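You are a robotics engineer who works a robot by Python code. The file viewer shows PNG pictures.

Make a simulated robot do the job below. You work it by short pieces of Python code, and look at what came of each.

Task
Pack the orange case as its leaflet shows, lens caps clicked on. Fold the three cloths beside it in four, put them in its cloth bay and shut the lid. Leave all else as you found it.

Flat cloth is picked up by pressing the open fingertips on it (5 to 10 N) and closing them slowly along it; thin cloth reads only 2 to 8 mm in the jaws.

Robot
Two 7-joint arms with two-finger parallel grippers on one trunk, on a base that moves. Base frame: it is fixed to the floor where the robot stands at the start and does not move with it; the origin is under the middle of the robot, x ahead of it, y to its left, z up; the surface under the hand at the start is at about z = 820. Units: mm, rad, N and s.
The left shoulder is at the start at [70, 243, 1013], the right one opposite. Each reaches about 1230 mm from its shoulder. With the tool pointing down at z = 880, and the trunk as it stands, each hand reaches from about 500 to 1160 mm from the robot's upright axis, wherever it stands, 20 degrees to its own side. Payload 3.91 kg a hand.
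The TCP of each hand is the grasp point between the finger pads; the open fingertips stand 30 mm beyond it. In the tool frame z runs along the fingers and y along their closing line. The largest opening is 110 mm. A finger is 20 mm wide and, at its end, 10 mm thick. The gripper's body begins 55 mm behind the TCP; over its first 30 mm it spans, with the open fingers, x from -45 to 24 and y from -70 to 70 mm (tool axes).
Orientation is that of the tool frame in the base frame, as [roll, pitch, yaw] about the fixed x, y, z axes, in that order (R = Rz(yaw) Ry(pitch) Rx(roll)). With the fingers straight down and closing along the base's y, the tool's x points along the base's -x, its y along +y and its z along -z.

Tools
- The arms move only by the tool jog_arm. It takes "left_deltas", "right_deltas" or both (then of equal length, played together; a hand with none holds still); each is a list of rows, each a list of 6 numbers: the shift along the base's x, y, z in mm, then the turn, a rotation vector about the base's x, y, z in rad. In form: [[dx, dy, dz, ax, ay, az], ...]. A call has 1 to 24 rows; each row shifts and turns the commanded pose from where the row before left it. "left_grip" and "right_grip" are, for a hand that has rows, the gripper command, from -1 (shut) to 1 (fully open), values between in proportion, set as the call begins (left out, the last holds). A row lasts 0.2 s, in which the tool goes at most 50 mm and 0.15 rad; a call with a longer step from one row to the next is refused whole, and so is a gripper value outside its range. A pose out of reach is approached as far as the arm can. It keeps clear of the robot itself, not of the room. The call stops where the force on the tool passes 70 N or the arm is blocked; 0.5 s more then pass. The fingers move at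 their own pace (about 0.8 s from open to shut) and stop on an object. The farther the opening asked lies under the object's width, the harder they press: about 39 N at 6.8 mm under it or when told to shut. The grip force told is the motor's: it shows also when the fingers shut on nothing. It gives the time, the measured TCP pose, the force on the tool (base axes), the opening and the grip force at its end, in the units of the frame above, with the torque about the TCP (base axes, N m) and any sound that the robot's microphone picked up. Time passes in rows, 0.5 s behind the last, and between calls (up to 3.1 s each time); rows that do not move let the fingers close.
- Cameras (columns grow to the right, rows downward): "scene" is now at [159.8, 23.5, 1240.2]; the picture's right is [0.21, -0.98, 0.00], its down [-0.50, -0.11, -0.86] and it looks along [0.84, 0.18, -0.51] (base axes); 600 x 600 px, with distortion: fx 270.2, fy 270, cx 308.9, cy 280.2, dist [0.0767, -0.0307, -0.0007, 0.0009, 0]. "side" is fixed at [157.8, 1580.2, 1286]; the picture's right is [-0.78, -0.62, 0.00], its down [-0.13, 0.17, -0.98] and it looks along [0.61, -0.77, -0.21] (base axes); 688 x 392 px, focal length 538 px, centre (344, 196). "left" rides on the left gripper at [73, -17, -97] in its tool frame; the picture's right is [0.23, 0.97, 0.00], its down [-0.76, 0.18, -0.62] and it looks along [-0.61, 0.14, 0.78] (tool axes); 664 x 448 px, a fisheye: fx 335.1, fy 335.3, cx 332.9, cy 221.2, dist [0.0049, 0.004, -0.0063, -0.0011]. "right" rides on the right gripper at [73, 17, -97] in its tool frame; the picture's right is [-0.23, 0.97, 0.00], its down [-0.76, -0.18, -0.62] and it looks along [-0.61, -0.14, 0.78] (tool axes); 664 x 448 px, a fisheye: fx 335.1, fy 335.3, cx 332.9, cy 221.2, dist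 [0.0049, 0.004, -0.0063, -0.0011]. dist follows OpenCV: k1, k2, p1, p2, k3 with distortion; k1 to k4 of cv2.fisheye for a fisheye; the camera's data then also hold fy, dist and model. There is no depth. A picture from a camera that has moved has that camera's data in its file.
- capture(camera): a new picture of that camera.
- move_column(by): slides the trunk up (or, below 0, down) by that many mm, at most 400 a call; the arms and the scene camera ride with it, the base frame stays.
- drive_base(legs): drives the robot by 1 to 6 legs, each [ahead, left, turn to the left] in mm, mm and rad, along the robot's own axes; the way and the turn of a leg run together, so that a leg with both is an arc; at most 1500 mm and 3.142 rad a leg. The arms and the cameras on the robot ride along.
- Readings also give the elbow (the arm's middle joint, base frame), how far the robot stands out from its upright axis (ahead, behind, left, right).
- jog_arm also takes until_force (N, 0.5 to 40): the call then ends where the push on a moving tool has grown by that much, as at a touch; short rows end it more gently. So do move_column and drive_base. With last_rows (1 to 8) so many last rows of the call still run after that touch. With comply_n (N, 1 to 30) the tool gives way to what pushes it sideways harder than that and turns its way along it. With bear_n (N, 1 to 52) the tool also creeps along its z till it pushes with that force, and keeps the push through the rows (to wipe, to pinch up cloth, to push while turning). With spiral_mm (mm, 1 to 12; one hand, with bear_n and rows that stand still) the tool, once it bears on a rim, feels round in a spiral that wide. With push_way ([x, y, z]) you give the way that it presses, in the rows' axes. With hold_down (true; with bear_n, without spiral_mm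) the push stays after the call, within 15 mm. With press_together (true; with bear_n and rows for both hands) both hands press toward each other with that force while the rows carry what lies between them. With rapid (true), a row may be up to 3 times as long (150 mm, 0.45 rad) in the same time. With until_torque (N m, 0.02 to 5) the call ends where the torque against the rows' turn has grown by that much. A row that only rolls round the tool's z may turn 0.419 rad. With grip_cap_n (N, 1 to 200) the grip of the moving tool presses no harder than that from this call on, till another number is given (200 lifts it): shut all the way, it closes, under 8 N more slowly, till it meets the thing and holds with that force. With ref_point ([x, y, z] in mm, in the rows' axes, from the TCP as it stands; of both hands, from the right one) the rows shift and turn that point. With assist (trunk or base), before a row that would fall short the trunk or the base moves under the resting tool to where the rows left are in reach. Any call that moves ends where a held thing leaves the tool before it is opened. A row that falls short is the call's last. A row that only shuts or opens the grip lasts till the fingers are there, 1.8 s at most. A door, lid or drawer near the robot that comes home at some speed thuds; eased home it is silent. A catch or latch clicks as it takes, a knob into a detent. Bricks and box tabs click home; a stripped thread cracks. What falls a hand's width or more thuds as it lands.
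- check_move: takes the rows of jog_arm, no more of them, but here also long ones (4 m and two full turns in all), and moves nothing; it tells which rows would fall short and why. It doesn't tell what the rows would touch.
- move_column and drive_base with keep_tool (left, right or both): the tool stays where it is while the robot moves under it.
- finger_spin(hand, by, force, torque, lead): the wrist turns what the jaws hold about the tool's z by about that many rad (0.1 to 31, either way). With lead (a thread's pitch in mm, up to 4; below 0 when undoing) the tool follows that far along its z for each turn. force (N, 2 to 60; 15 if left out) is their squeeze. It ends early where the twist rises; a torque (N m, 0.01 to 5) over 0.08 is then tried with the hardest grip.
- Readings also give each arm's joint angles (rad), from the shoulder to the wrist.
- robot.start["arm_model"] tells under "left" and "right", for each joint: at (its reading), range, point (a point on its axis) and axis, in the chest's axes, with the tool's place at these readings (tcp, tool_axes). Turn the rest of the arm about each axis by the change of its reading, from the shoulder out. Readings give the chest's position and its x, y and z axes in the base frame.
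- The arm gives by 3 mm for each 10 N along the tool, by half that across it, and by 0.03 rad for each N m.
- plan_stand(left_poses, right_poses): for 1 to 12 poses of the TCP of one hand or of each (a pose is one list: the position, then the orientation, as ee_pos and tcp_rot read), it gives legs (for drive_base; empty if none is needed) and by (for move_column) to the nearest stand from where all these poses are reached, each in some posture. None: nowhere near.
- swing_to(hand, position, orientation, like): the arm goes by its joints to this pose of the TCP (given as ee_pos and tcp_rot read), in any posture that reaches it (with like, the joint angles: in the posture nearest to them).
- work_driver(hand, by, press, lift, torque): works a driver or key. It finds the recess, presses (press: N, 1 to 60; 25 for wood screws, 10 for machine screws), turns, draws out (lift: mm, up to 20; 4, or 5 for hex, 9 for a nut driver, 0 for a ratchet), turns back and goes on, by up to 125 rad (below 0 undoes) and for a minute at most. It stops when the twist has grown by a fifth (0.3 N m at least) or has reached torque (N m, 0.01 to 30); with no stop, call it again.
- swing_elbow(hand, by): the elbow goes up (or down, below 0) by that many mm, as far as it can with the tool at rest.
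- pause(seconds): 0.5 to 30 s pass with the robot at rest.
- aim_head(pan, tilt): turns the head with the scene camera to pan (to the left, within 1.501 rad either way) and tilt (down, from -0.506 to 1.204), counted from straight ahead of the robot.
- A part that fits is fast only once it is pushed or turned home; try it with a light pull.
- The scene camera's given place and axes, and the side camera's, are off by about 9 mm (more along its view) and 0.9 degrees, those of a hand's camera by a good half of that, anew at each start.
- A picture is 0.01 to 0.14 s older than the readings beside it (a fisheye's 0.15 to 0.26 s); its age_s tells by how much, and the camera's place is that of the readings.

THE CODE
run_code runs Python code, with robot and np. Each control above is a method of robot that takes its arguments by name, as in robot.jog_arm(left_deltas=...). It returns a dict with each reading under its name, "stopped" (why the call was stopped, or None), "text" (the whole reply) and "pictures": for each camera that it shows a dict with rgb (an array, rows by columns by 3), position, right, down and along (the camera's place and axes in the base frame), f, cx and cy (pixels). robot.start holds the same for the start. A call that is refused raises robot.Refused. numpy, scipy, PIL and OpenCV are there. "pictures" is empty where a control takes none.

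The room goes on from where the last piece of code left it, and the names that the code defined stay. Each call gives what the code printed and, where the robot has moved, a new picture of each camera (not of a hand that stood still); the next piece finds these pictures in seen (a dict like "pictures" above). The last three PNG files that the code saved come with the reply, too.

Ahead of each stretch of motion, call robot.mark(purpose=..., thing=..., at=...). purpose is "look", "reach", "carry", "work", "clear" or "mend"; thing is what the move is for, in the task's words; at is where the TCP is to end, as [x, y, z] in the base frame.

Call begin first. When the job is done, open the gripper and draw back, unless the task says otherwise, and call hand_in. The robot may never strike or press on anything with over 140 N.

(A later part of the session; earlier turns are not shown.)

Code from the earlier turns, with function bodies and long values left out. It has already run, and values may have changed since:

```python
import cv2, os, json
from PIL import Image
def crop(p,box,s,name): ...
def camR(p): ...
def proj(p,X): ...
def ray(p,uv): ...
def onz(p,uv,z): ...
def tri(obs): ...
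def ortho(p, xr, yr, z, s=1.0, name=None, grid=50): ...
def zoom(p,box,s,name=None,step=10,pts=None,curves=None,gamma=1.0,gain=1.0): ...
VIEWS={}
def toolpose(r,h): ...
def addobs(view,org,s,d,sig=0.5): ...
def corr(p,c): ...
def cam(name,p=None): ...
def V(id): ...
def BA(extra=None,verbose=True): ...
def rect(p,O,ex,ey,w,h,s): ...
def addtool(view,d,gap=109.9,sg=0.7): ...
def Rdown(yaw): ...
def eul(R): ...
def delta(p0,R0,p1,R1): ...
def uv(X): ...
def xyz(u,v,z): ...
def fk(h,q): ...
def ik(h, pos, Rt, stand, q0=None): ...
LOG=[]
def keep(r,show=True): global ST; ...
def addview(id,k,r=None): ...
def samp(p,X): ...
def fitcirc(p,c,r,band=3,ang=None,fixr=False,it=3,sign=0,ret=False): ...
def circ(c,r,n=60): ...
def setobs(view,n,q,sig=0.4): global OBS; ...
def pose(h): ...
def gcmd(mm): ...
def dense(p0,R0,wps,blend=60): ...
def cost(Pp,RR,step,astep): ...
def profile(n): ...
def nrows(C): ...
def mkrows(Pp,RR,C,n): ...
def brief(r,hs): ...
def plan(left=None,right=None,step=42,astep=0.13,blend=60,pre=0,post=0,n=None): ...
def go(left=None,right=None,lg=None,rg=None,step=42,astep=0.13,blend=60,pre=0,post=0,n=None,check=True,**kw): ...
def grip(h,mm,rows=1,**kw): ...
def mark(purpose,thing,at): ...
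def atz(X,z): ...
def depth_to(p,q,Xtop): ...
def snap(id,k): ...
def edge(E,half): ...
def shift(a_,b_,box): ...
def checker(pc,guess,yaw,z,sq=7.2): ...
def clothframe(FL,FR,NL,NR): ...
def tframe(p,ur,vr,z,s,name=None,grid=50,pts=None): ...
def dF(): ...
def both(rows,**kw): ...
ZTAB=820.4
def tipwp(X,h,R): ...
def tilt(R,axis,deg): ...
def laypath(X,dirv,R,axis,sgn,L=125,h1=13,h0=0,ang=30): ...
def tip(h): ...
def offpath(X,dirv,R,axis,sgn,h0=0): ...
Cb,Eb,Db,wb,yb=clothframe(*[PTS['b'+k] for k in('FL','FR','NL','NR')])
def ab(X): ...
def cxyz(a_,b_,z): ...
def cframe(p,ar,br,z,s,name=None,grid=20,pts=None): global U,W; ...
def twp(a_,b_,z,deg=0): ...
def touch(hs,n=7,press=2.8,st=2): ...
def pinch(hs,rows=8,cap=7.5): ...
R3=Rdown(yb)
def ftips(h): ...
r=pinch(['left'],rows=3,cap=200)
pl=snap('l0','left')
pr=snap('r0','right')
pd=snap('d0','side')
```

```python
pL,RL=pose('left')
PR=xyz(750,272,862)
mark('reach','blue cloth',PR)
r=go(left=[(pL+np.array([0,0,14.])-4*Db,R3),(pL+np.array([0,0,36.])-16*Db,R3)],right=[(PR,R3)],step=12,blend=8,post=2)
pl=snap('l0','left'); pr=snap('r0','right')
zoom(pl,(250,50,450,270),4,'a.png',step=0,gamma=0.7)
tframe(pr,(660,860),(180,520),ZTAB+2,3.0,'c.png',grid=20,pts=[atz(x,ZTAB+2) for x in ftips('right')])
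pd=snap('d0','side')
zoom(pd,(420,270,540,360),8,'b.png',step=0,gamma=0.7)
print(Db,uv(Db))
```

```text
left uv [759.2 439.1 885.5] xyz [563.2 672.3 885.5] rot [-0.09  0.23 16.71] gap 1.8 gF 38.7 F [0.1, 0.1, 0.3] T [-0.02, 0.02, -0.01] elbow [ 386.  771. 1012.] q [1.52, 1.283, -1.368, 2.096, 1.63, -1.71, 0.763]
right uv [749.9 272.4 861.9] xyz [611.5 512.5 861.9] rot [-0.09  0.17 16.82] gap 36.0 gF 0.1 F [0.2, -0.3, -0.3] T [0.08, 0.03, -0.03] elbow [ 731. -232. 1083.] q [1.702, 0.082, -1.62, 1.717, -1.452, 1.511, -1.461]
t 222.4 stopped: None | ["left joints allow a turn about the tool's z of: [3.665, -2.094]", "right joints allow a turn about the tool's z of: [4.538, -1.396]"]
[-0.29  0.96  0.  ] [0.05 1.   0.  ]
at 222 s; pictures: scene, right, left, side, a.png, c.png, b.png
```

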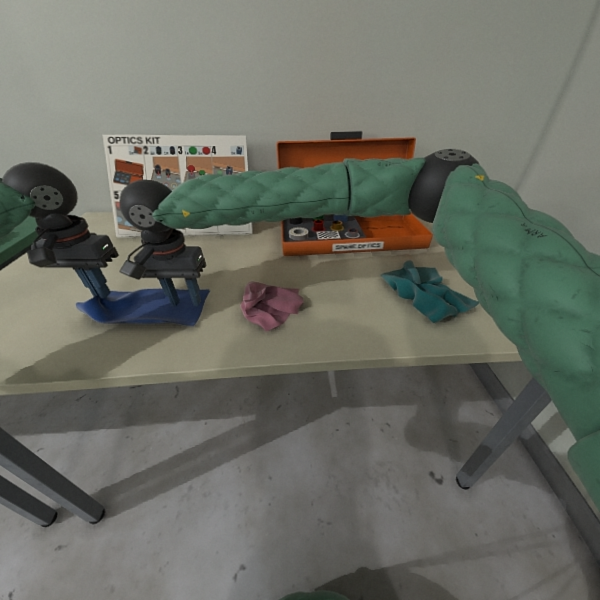

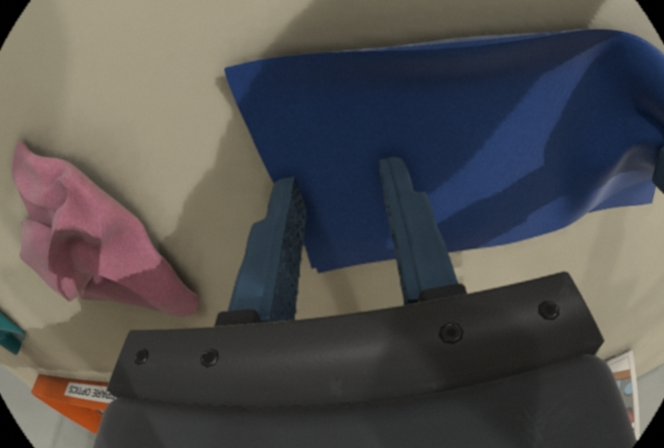

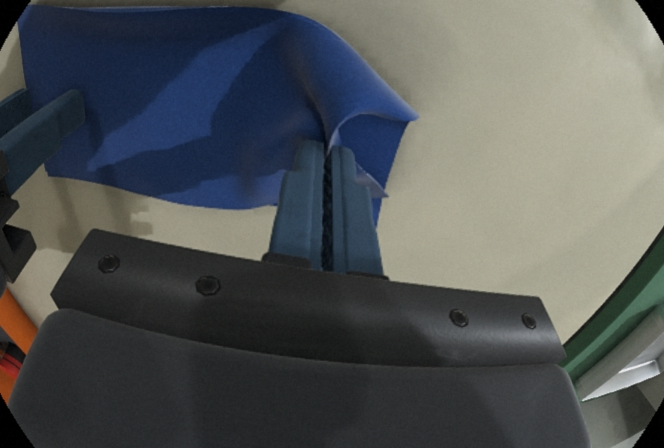

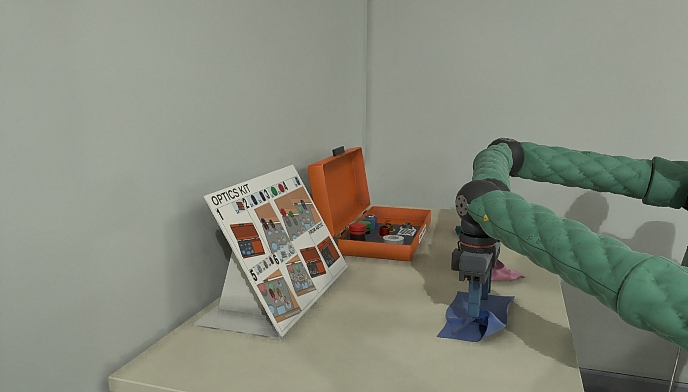

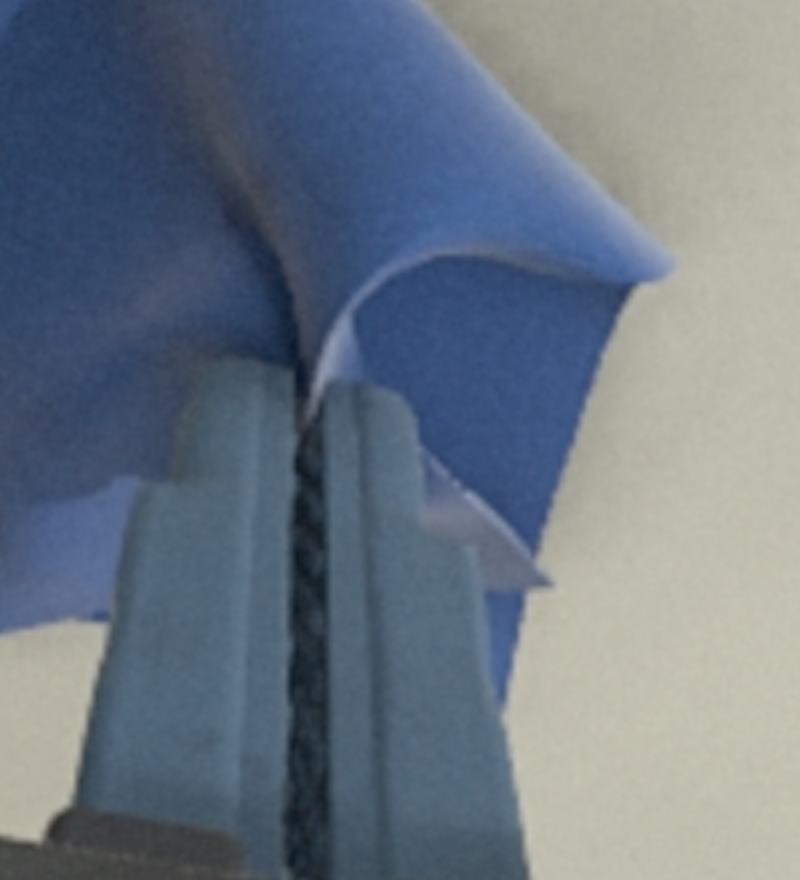

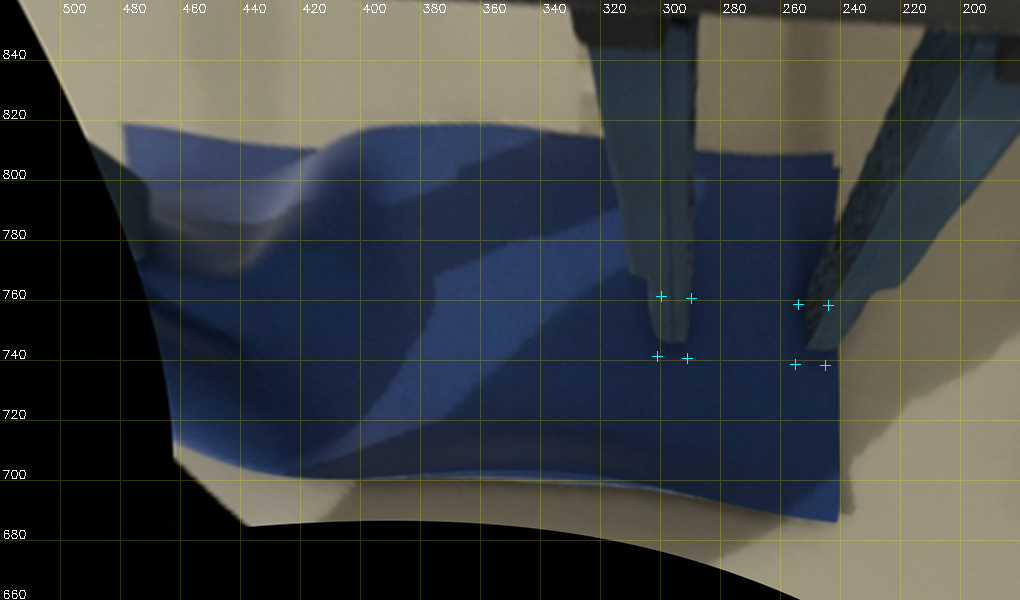

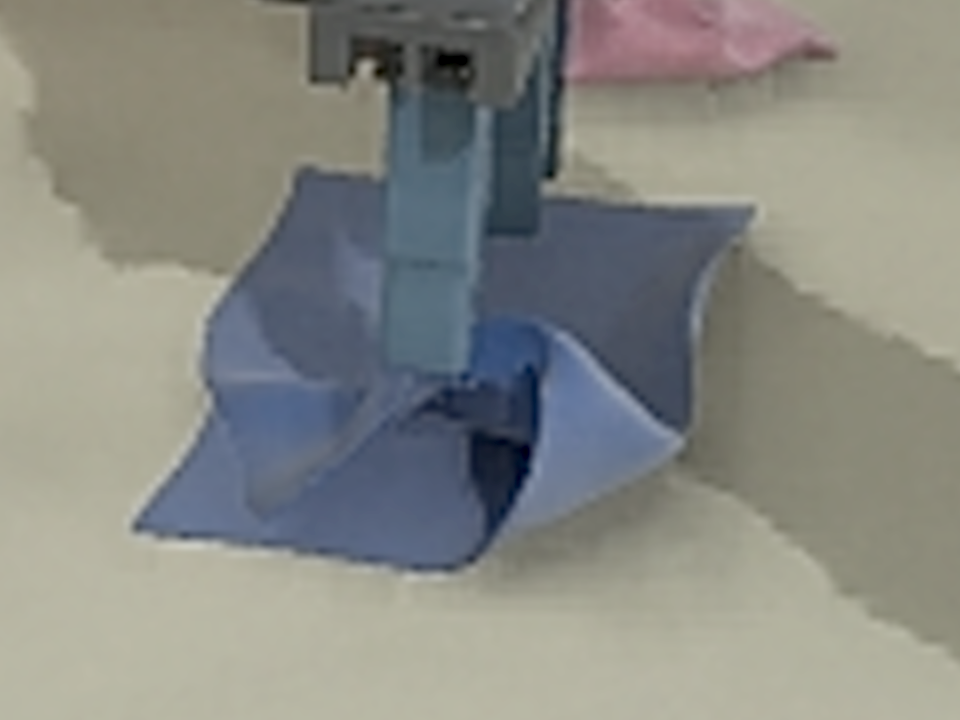

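```python
print(list(VIEWS.keys()))
import os
print([ (f,os.path.getsize(f)) for f in os.listdir('.') if f.endswith('.png')])
for L in LOG[-45:]:
    print(L['clock'],'L',uv(np.array(L['left_ee_pos'])).round(),L['left_finger_gap'],'R',uv(np.array(L['right_ee_pos'])).round(),L['right_finger_gap'],np.round(L['right_tcp_rot'],2),L['right_ft_force'])
```

```text
['scene0', 'right0', 'left0', 'side0', 'right1', 'left1', 'scene1', 'right2', 'right3', 'right4', 'right5', 'right7', 'right8', 'right9', 'right10', 'right11', 'right12', 'right13', 'right14', 'right15', 'right16', 'right17', 'right18', 'right19', 'right20', 'right21', 'left2', 'right22', 'left3', 'left4', 'left5', 'right23', 'left6', 'right24', 'right25', 'left7', 'right26', 'right27', 'right28', 'left8', 'right29', 'left9', 'left10', 'left11', 'right30', 'left12', 'right31', 'left13', 'right32', 'right33', 'left14', 'left15', 'left16', 'right34', 's', 'right35', 'right36', 'right37', 'scene2', 's1', 's2', 'right38', 'right39', 'scene3', 'right40', 'scene4', 'left17', 'right41', 'l0', 'r0', 's0', 'd0']
[('a.png', 462972), ('c.png', 370374), ('b.png', 342796)]
105.4 L [1060.  -47.  912.] 28.3 R [ 951. -445.  896.] 87.8 [-3.14 -0.   -2.4 ] [-0.2, -0.3, 0.0]
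107.3 L [1059.  -47.  896.] 28.3 R [ 951. -445.  896.] 87.8 [-3.14 -0.   -2.4 ] [0.1, -0.3, 0.1]
108.7 L [1058.  -48.  936.] 41.3 R [ 951. -445.  896.] 87.8 [-3.14 -0.   -2.4 ] [-0.3, -0.3, 0.2]
111.5 L [989. 138. 905.] 78.4 R [ 950. -446.  858.] 87.8 [-3.14 -0.   -2.4 ] [0.0, -0.2, 0.0]
112.7 L [989. 137. 905.] 78.4 R [ 950. -446.  858.] 68.6 [ 3.14  0.   -2.4 ] [-0.2, -0.5, 0.4]
116.6 L [989. 138. 864.] 78.4 R [995. -70. 912.] 68.6 [ 3.14 -0.   -2.83] [0.0, -0.3, -1.0]
118.2 L [989. 138. 864.] 78.4 R [998. -71. 896.] 68.6 [ 3.14 -0.   -2.83] [0.0, -0.2, -1.1]
119.9 L [989. 138. 864.] 78.4 R [998. -70. 888.] 68.6 [ 3.14 -0.   -2.83] [0.2, 0.5, -0.9]
122.2 L [989. 138. 864.] 56.0 R [998. -70. 930.] 76.6 [ 3.14 -0.   -2.83] [0.2, -0.1, 0.0]
126.5 L [1018.   16.  912.] 56.0 R [749. -54. 924.] 41.6 [-3.14 -0.    1.99] [0.0, 0.4, 0.0]
128.5 L [1018.   17.  890.] 56.0 R [749. -54. 924.] 41.6 [-3.14 -0.    1.99] [-0.1, 0.2, 0.2]
130.0 L [1017.   17.  935.] 65.1 R [749. -55. 925.] 41.6 [-3.14 -0.    1.99] [0.0, 0.5, 0.1]
134.8 L [735. 134. 924.] 43.0 R [749. -53. 925.] 41.6 [-3.14 -0.    1.99] [-0.4, 0.4, 0.2]
135.8 L [735. 135. 925.] 43.0 R [749. -53. 925.] 41.6 [-3.14 -0.    1.99] [0.0, 0.3, 0.0]
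137.9 L [735. 134. 860.] 43.0 R [750. -62. 860.] 41.6 [-3.14 -0.    1.99] [-0.1, 0.2, 0.2]
140.2 L [735. 134. 851.] 41.3 R [750. -61. 851.] 41.6 [-3.14 -0.    1.99] [0.7, -0.1, 4.1]
140.7 L [735. 134. 851.] 41.3 R [750. -61. 851.] 41.6 [3.14 0.   1.99] [0.6, -0.7, 6.2]
145.1 L [735. 134. 851.] 2.1 R [749. -61. 851.] 2.1 [3.14 0.   1.99] [0.2, 0.1, 6.1]
148.0 L [834. 141. 973.] 2.1 R [850. -55. 973.] 2.1 [3.14 0.   1.99] [-0.5, 0.3, 0.0]
152.0 L [695. 131. 860.] 2.1 R [709. -64. 860.] 2.1 [ 2.62 -0.    1.99] [0.0, 0.0, 0.4]
154.5 L [690. 131. 931.] 19.9 R [704. -65. 930.] 19.9 [-3.14 -0.    1.99] [-0.3, -0.1, 0.2]
157.8 L [741. 457. 924.] 42.0 R [766.  40. 868.] 44.1 [-3.14  0.   -2.72] [0.0, -0.1, -0.1]
160.4 L [741. 457. 924.] 42.0 R [766.  39. 852.] 44.1 [-3.14  0.   -2.72] [0.6, -0.9, 5.5]
165.0 L [741. 457. 924.] 42.0 R [766.  40. 852.] 7.0 [ 3.14  0.   -2.72] [-0.1, 0.3, 8.6]
165.9 L [741. 457. 924.] 42.0 R [766.  40. 852.] 1.8 [-3.14  0.   -2.72] [-0.2, 0.1, 8.7]
169.3 L [741. 457. 924.] 42.0 R [ 766.   38. 1008.] 2.1 [-3.14  0.   -2.72] [-0.1, 0.2, -0.2]
174.5 L [741. 456. 924.] 42.0 R [1073. -421.  976.] 2.1 [-3.09 -0.   -2.75] [-0.3, -0.1, -0.2]
178.6 L [741. 457. 924.] 42.0 R [1065. -218.  871.] 2.1 [-2.8   0.   -2.76] [0.1, -0.1, 0.0]
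183.3 L [741. 456. 924.] 42.0 R [ 766.   38. 1000.] 2.1 [-3.13 -0.   -2.73] [0.1, 0.1, -0.1]
186.8 L [741. 457. 924.] 42.0 R [758. 141. 864.] 2.1 [-2.89  0.   -2.72] [0.0, -0.1, 0.0]
189.3 L [741. 457. 923.] 42.0 R [762.  89. 972.] 30.1 [-3.14 -0.   -2.72] [0.1, 0.1, 0.0]
192.7 L [741. 457. 924.] 42.0 R [731. 265. 925.] 42.0 [3.14 0.01 1.87] [-0.1, 0.0, 0.0]
193.9 L [742. 455. 860.] 42.0 R [732. 261. 860.] 42.0 [3.14 0.   1.87] [-0.1, 0.2, 0.6]
196.1 L [741. 455. 851.] 42.0 R [731. 261. 851.] 42.0 [3.14 0.   1.87] [0.5, 0.7, 6.0]
200.5 L [742. 455. 851.] 2.1 R [732. 261. 851.] 2.1 [3.14 0.   1.87] [-0.1, -0.5, 6.0]
203.4 L [842. 450. 975.] 2.1 R [832. 256. 975.] 2.1 [-3.14 -0.    1.87] [-0.4, 0.2, -0.3]
207.0 L [702. 457. 859.] 2.1 R [692. 263. 859.] 2.1 [ 2.62 -0.    1.86] [-0.2, 0.4, 0.0]
209.6 L [697. 458. 931.] 19.9 R [687. 263. 931.] 19.9 [-3.14  0.    1.87] [0.0, -0.1, -0.4]
212.8 L [760. 455. 865.] 36.0 R [750. 262. 895.] 36.0 [-3.14 -0.   -2.85] [0.0, 0.1, -0.2]
215.2 L [761. 455. 852.] 36.0 R [750. 262. 895.] 36.0 [-3.14 -0.   -2.85] [-0.2, -0.3, -0.5]
215.7 L [761. 455. 852.] 36.0 R [750. 262. 895.] 36.0 [-3.14 -0.   -2.85] [-0.2, -0.3, -0.6]
219.5 L [761. 454. 852.] 11.9 R [750. 262. 895.] 36.0 [-3.14 -0.   -2.85] [0.0, -0.2, -0.2]
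220.2 L [761. 455. 852.] 9.8 R [750. 262. 895.] 36.0 [-3.14 -0.   -2.85] [0.0, -0.4, -0.2]
220.9 L [761. 455. 852.] 1.8 R [750. 262. 895.] 36.0 [-3.14 -0.   -2.85] [0.0, -0.4, -0.2]
222.4 L [759. 439. 886.] 1.8 R [750. 272. 862.] 36.0 [-3.14 -0.   -2.85] [0.2, -0.3, -0.3]
at 222 s; pictures: none, as the robot has not moved
```

```python
ims=[]
for k in ['right34','right35','right36','right37','right38','right39']:
    im=VIEWS[k][1]['rgb'].copy(); cv2.putText(im,k+str(uv(VIEWS[k][2][0]).round()),(10,20),0,0.6,(255,255,0),1); ims.append(im)
Image.fromarray(np.vstack([np.hstack(ims[0:2]),np.hstack(ims[2:4]),np.hstack(ims[4:6])])).save('a.png')
ims=[]
for k in ['s','scene2','s1','s2','scene3','scene4']:
    im=VIEWS[k][1]['rgb'].copy(); print(k,VIEWS[k][0],im.shape)
    if im.shape[0]==600:
        im=zoom(im,(150,150,500,350),2,step=0); cv2.putText(im,k,(10,20),0,0.6,(255,255,0),1); ims.append(im)
while len(ims)%2: ims.append(ims[0]*0)
Image.fromarray(np.vstack([np.hstack(ims[i:i+2]) for i in range(0,len(ims),2)])).save('b.png')
```

```text
s right (448, 664, 3)
scene2 scene (600, 600, 3)
s1 right (448, 664, 3)
s2 scene (600, 600, 3)
scene3 scene (600, 600, 3)
scene4 scene (600, 600, 3)
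at 222 s; pictures: a.png, b.png
```

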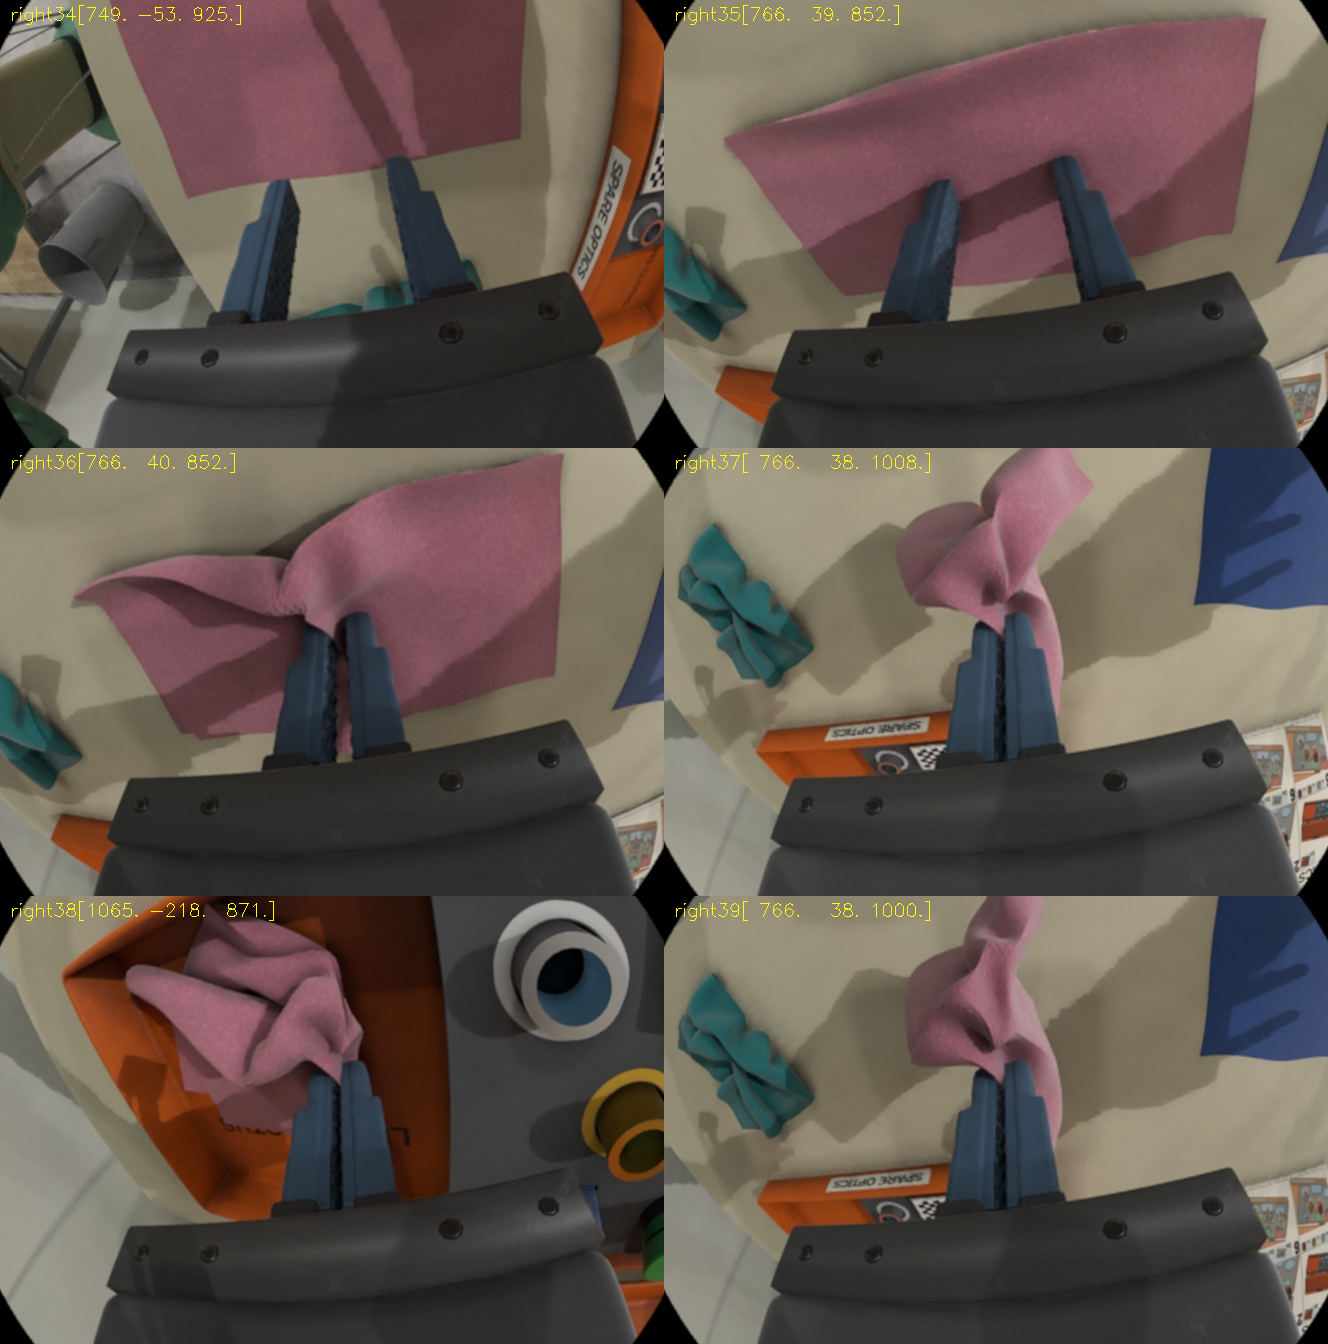

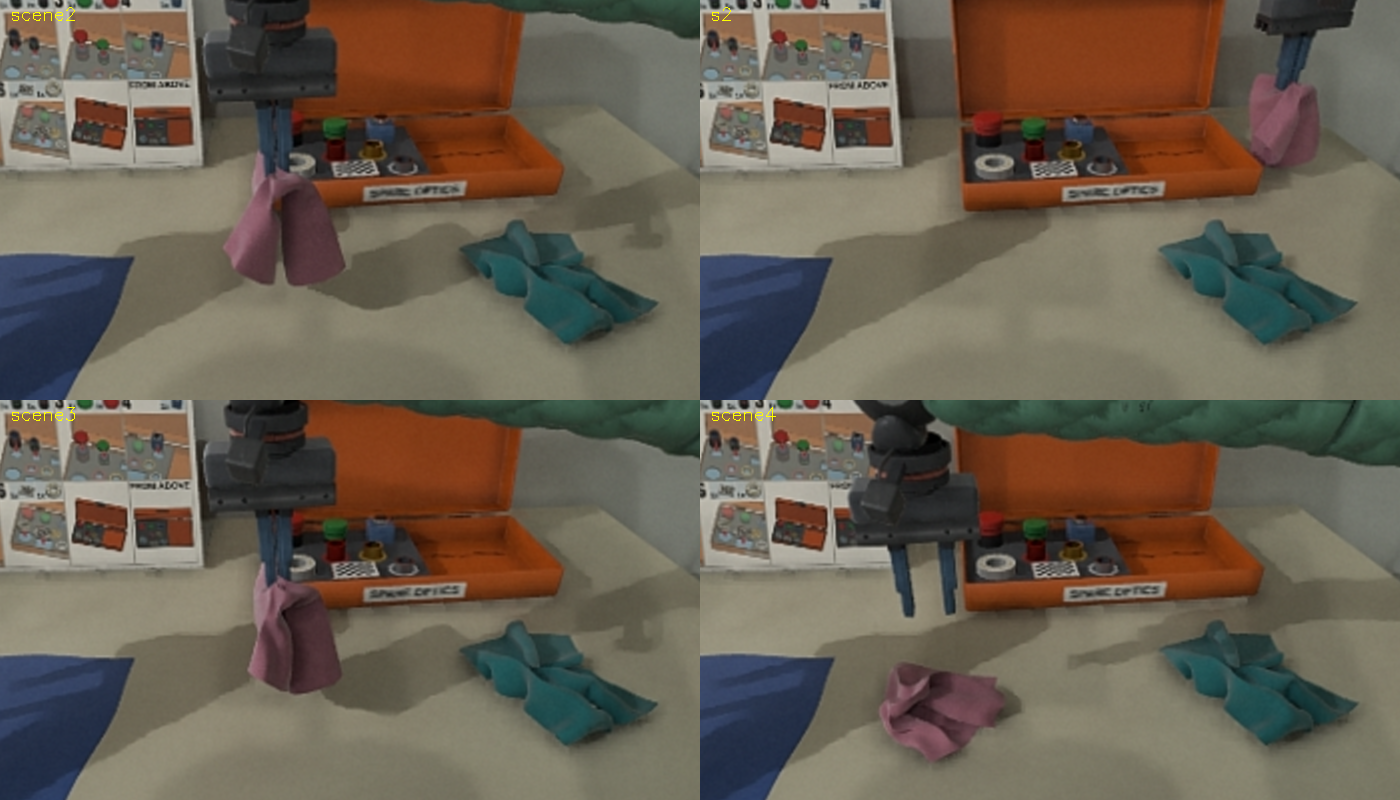

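```python
def avg(cam,n=8):
    A=[robot.capture(camera=cam)['pictures'][cam]['rgb'].astype(np.float32) for i in range(n)]
    return np.mean(A,0)
AL=avg('left'); 
g=np.log(AL[...,2]+5)
hp=cv2.GaussianBlur(g,(0,0),1.5)-cv2.GaussianBlur(g,(0,0),5)
im=np.clip(128+hp*3000,0,255).astype(np.uint8)
zoom(np.dstack([im]*3),(20,0,440,240),3,'a.png',step=0)
zoom(np.clip(AL,0,255).astype(np.uint8),(280,20,440,230),6,'b.png',step=0,gamma=0.7)
```

```text
at 222 s; pictures: a.png, b.png
```

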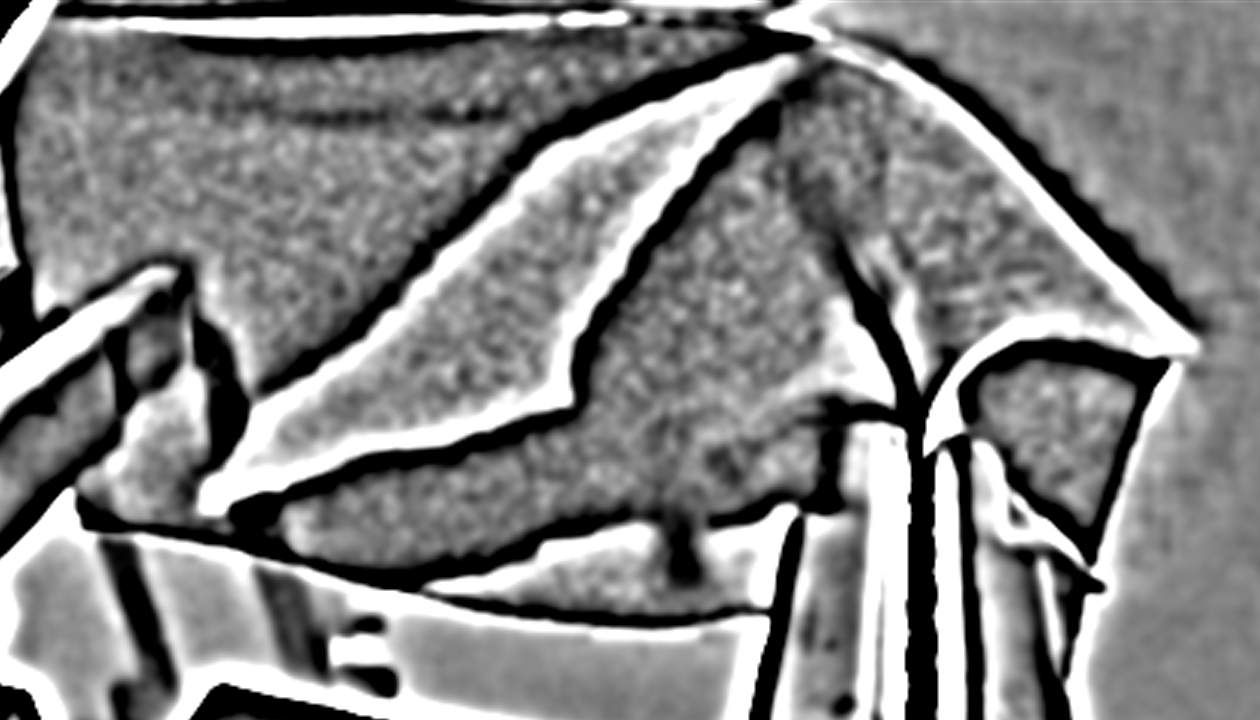

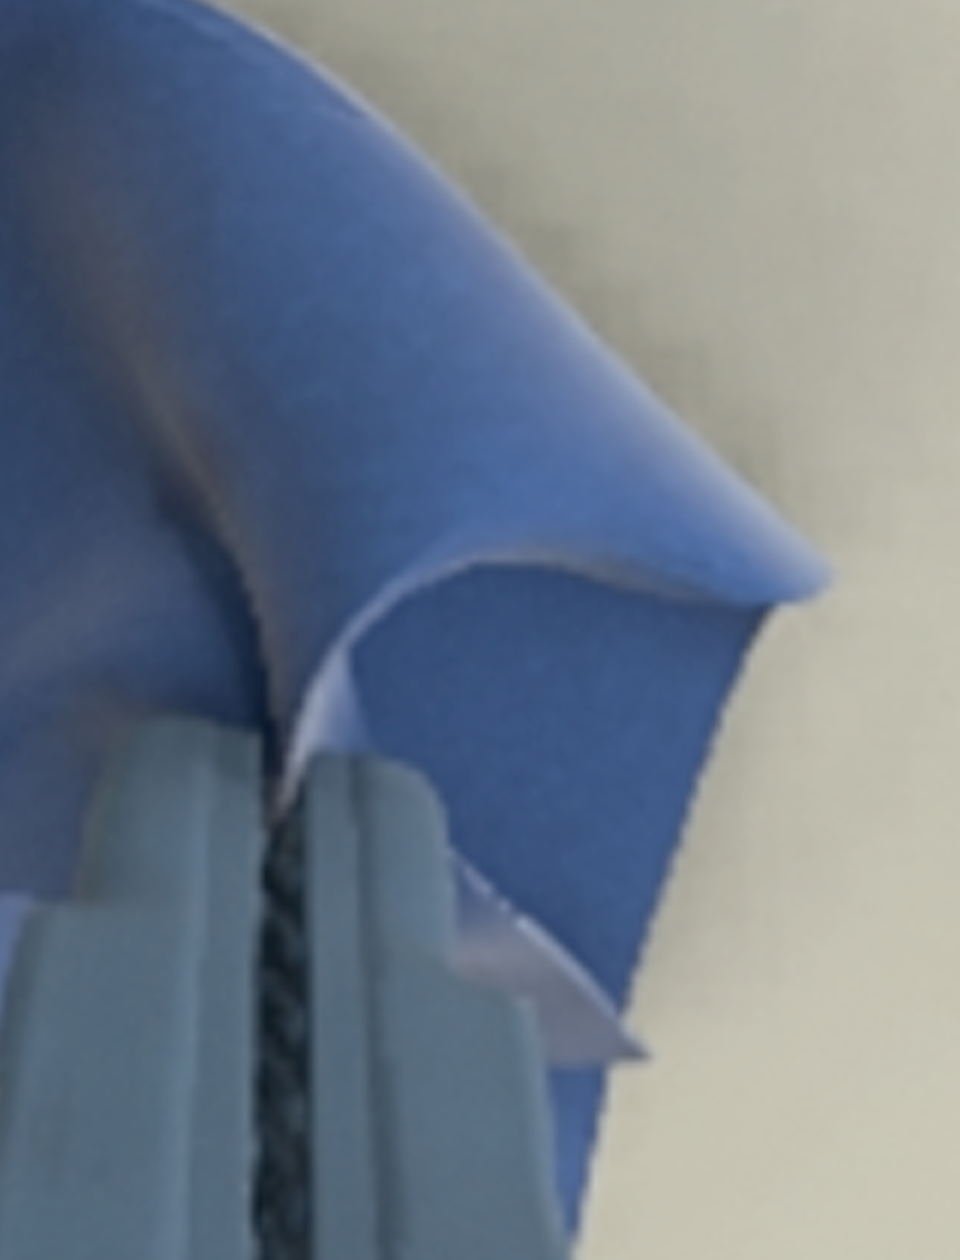

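```python
P1=xyz(761,459,857)
mark('mend','blue cloth',P1)
r=go(left=[(xyz(760.5,453,870),R3),(P1,R3)],step=12,blend=8)
r=go(left=[(xyz(761,459,872),R3),(xyz(760,444,872),R3)],lg=44,pre=3,step=10,blend=8,post=2)
pl=snap('l0','left'); pr=snap('r0','right')
tframe(pl,(660,860),(200,520),ZTAB+2,3.0,'c.png',grid=20,pts=[atz(x,ZTAB+2) for x in ftips('left')])
pd=snap('d0','side')
zoom(pd,(420,270,540,360),8,'b.png',step=0,gamma=0.7)
```

```text
left uv [761.9 458.5 856.4] xyz [559.1 691.4 856.4] rot [-0.09  0.29 17.22] gap 1.8 gF 38.9 F [0.4, -0.2, 0.1] T [0.01, 0.06, -0.01] elbow [ 373.  775. 1005.] q [1.478, 1.309, -1.382, 2.08, 1.595, -1.669, 0.726]
t 223.6 stopped: None | ["left joints allow a turn about the tool's z of: [3.665, -2.269]"]
left uv [760.1 444.8 872.6] xyz [562.1 677.9 872.6] rot [-0.02  0.   17.22] gap 44.4 gF 0.1 F [0.0, 0.0, 0.2] T [-0.01, 0.02, -0.01] elbow [ 382.  772. 1007.] q [1.491, 1.292, -1.363, 2.094, 1.607, -1.695, 0.759]
t 226.0 stopped: None | ["left joints allow a turn about the tool's z of: [3.665, -2.269]"]
at 226 s; pictures: scene, left, side, c.png, b.png
```

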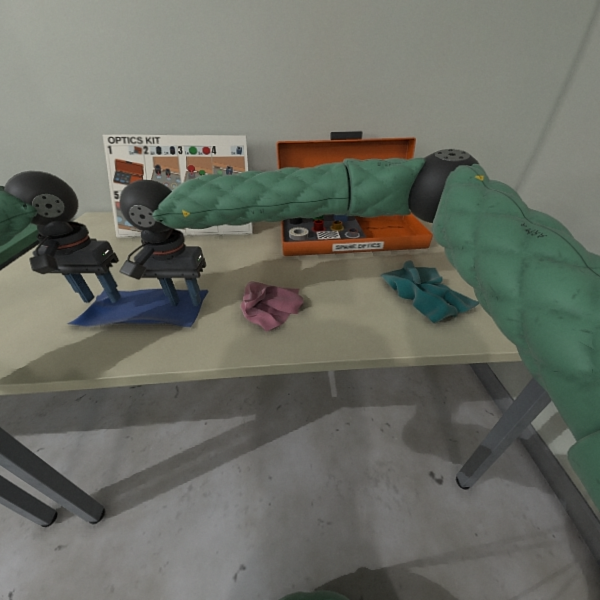

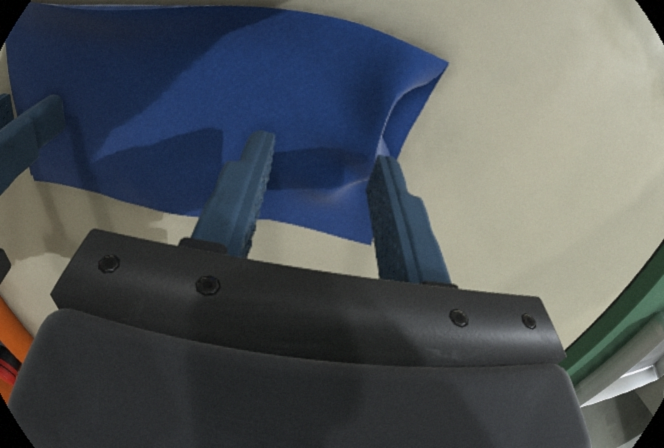

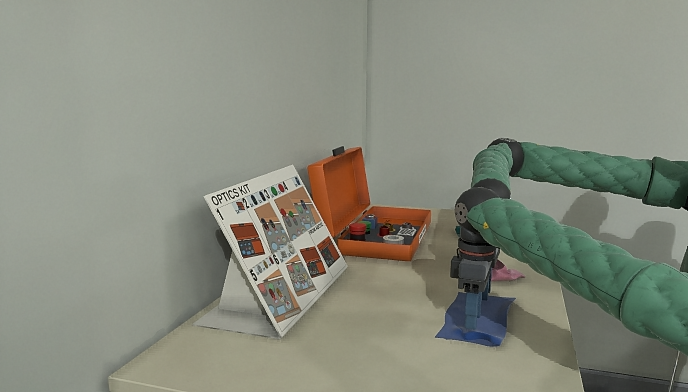

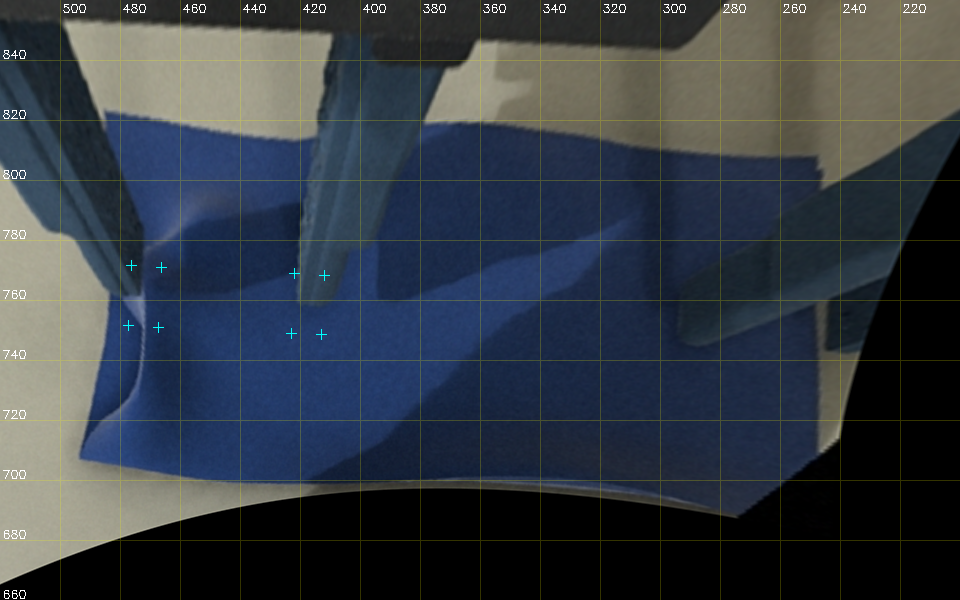

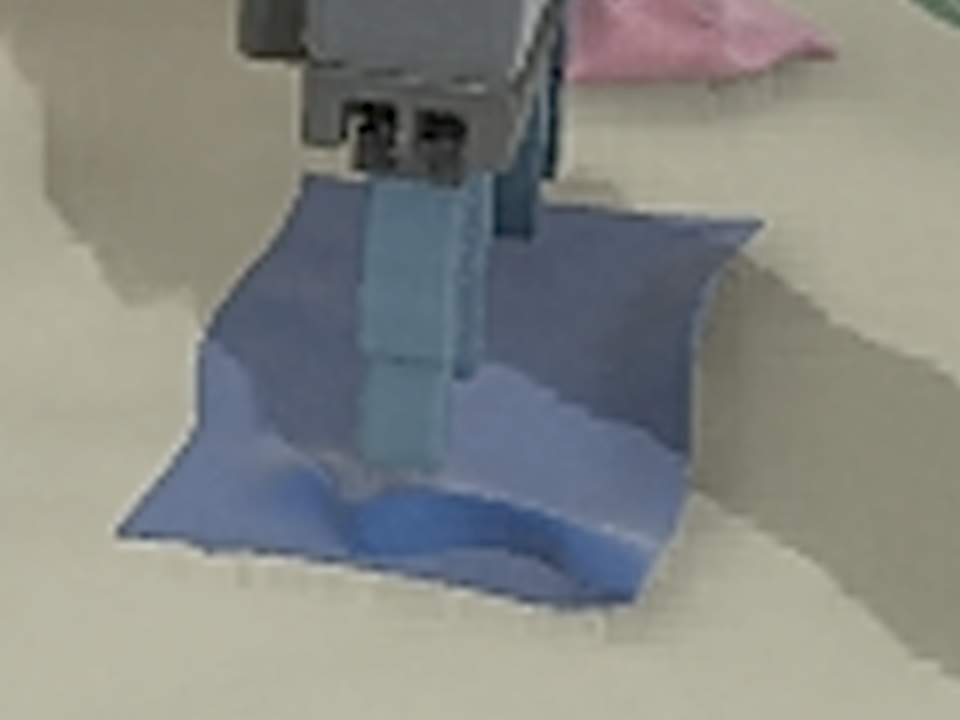

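```python
mark('mend','blue cloth',xyz(761,447,851))
r=go(left=[(xyz(760,438,866),R3),(xyz(760.5,446.5,856),R3)],step=6,blend=4)
r=touch(['left'],n=5,press=2.6,st=1.5)
pl=snap('l0','left')
zoom(pl,(200,30,480,270),4,'a.png',step=0,gamma=0.7)
tframe(pl,(660,860),(200,520),ZTAB+2,3.0,'c.png',grid=20,pts=[atz(x,ZTAB+2) for x in ftips('left')])
pd=snap('d0','side')
zoom(pd,(420,270,540,360),8,'b.png',step=0,gamma=0.7)
```

```text
left uv [760.  445.8 855.9] xyz [561.7 678.8 855.9] rot [-0.02  0.   17.22] gap 44.4 gF 0.1 F [0.0, -0.3, 0.5] T [0.04, -0.02, 0.0] elbow [ 379.  773. 1007.] q [1.501, 1.297, -1.407, 2.096, 1.593, -1.662, 0.754]
t 227.4 stopped: None | ["left joints allow a turn about the tool's z of: [3.665, -2.269]"]
left uv [759.8 445.6 852.2] xyz [561.6 678.6 852.2] rot [ 0.32 -0.11 16.82] gap 44.4 gF 0.0 F [-0.5, -0.2, 6.7] T [0.1, 0.03, 0.03] elbow [ 379.  773. 1005.] q [1.494, 1.297, -1.407, 2.098, 1.583, -1.658, 0.747]
t 229.5 stopped: None | ["left joints allow a turn about the tool's z of: [3.665, -2.269]", 'a touch in row 5; it went on from row 6']
at 229 s; pictures: scene, left, side, a.png, c.png, b.png
```

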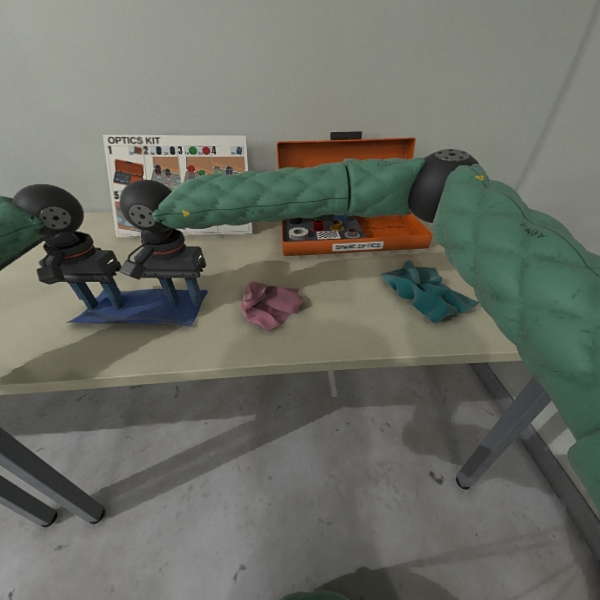

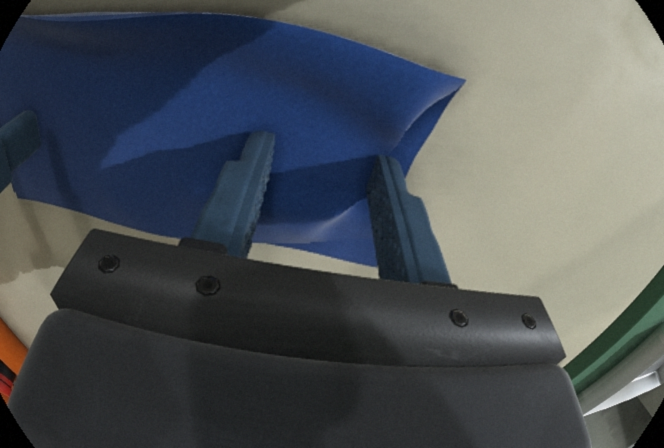

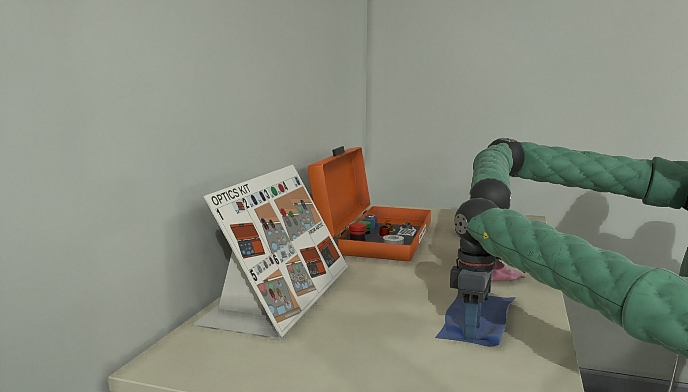

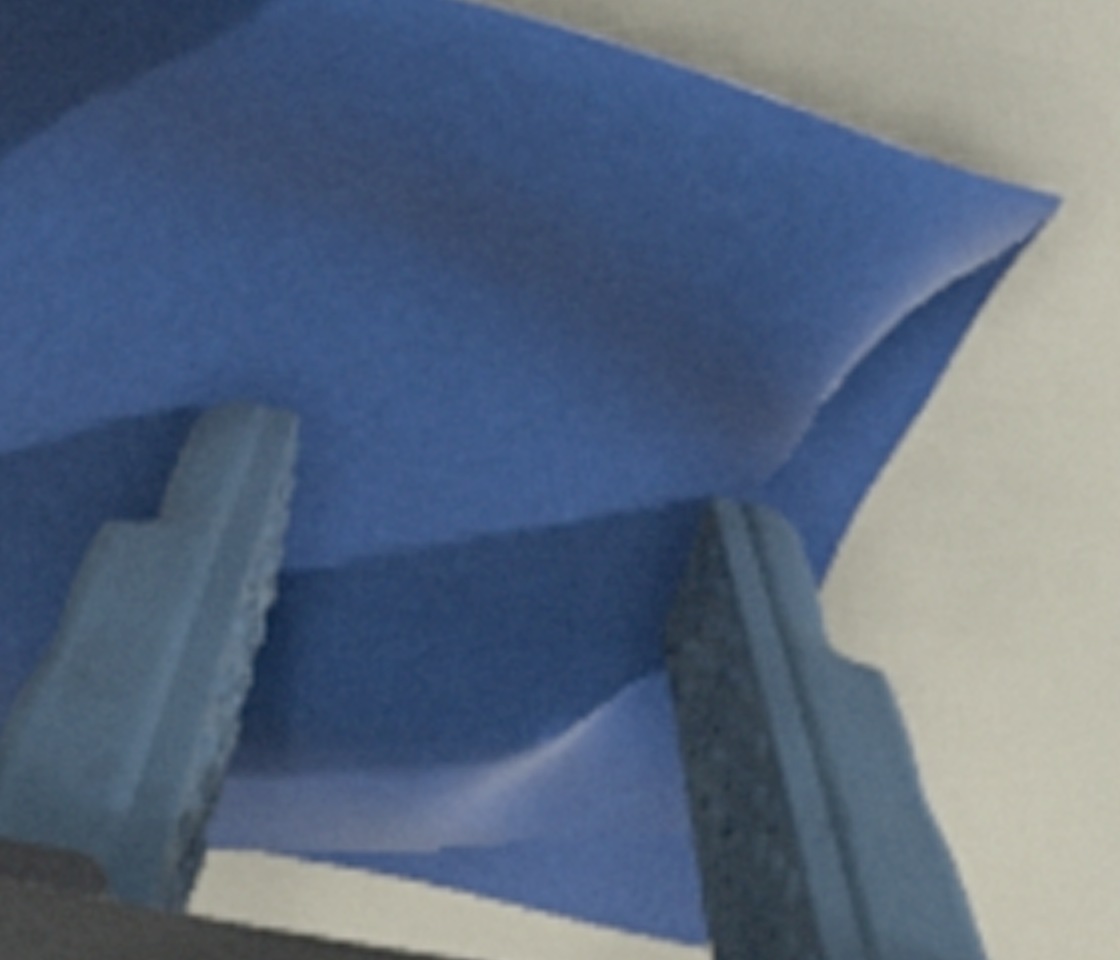

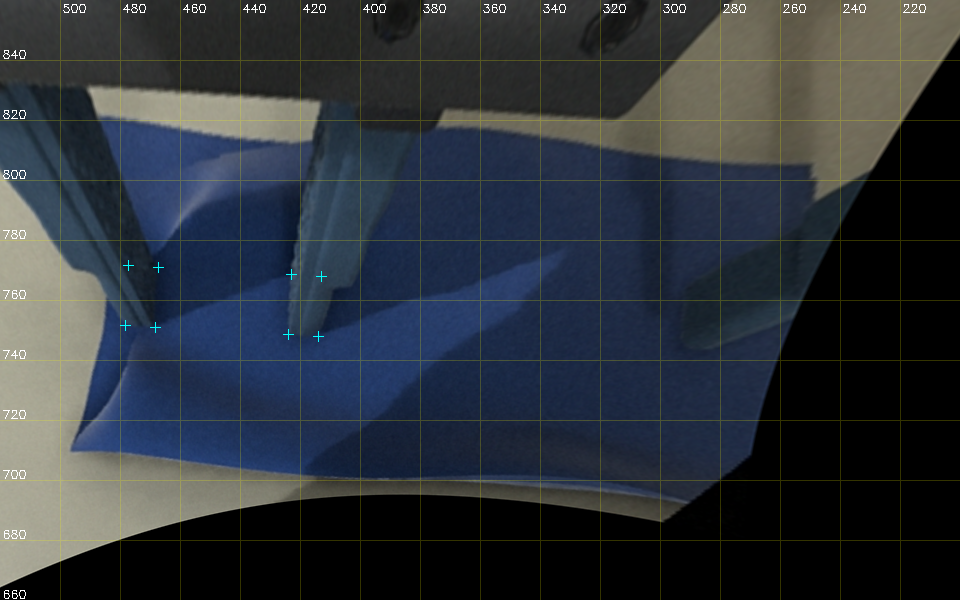

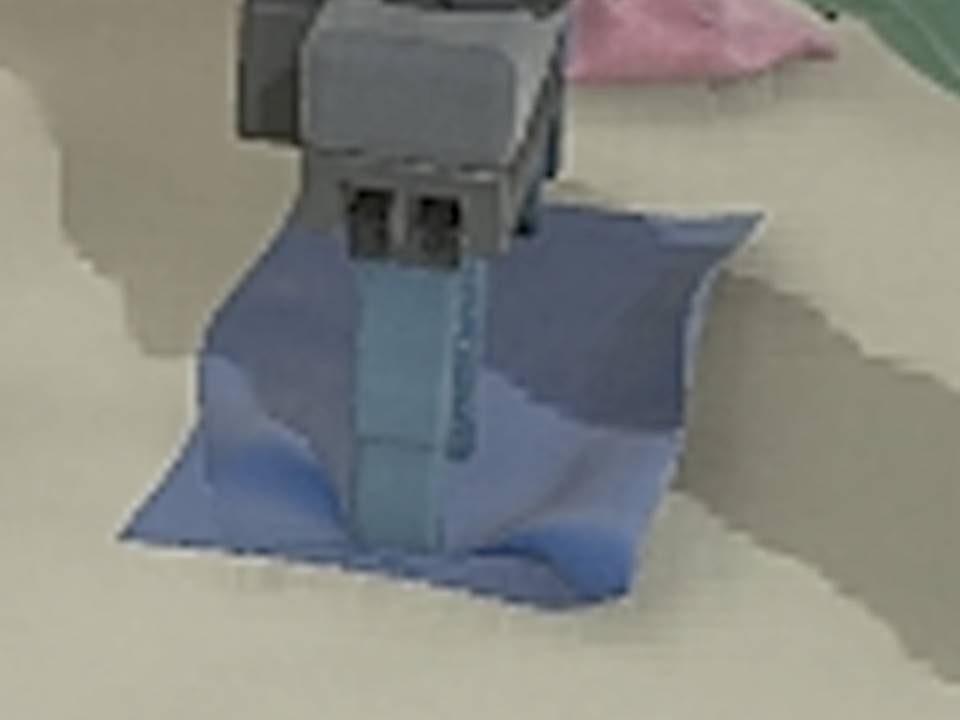

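```python
mark('work','blue cloth',xyz(760,446,852))
r=pinch(['left'])
pl=snap('l0','left'); pr=snap('r0','right')
zoom(pl,(200,30,480,270),4,'a.png',step=0,gamma=0.7)
tframe(pr,(660,860),(200,520),ZTAB+2,3.0,'c.png',grid=20,pts=[atz(x,ZTAB+2) for x in ftips('right')])
pd=snap('d0','side')
zoom(pd,(420,270,540,360),8,'b.png',step=0,gamma=0.7)
```

```text
left uv [760.4 446.  852.3] xyz [562.  679.2 852.3] rot [-0.02 -0.4  16.71] gap 2.4 gF 9.8 F [-0.2, 0.1, 7.2] T [0.04, 0.08, 0.01] elbow [ 378.  773. 1005.] q [1.489, 1.299, -1.403, 2.098, 1.583, -1.651, 0.745]
t 234.0 stopped: None | ["left joints allow a turn about the tool's z of: [3.665, -2.269]"]
at 234 s; pictures: scene, left, side, a.png, c.png, b.png
```

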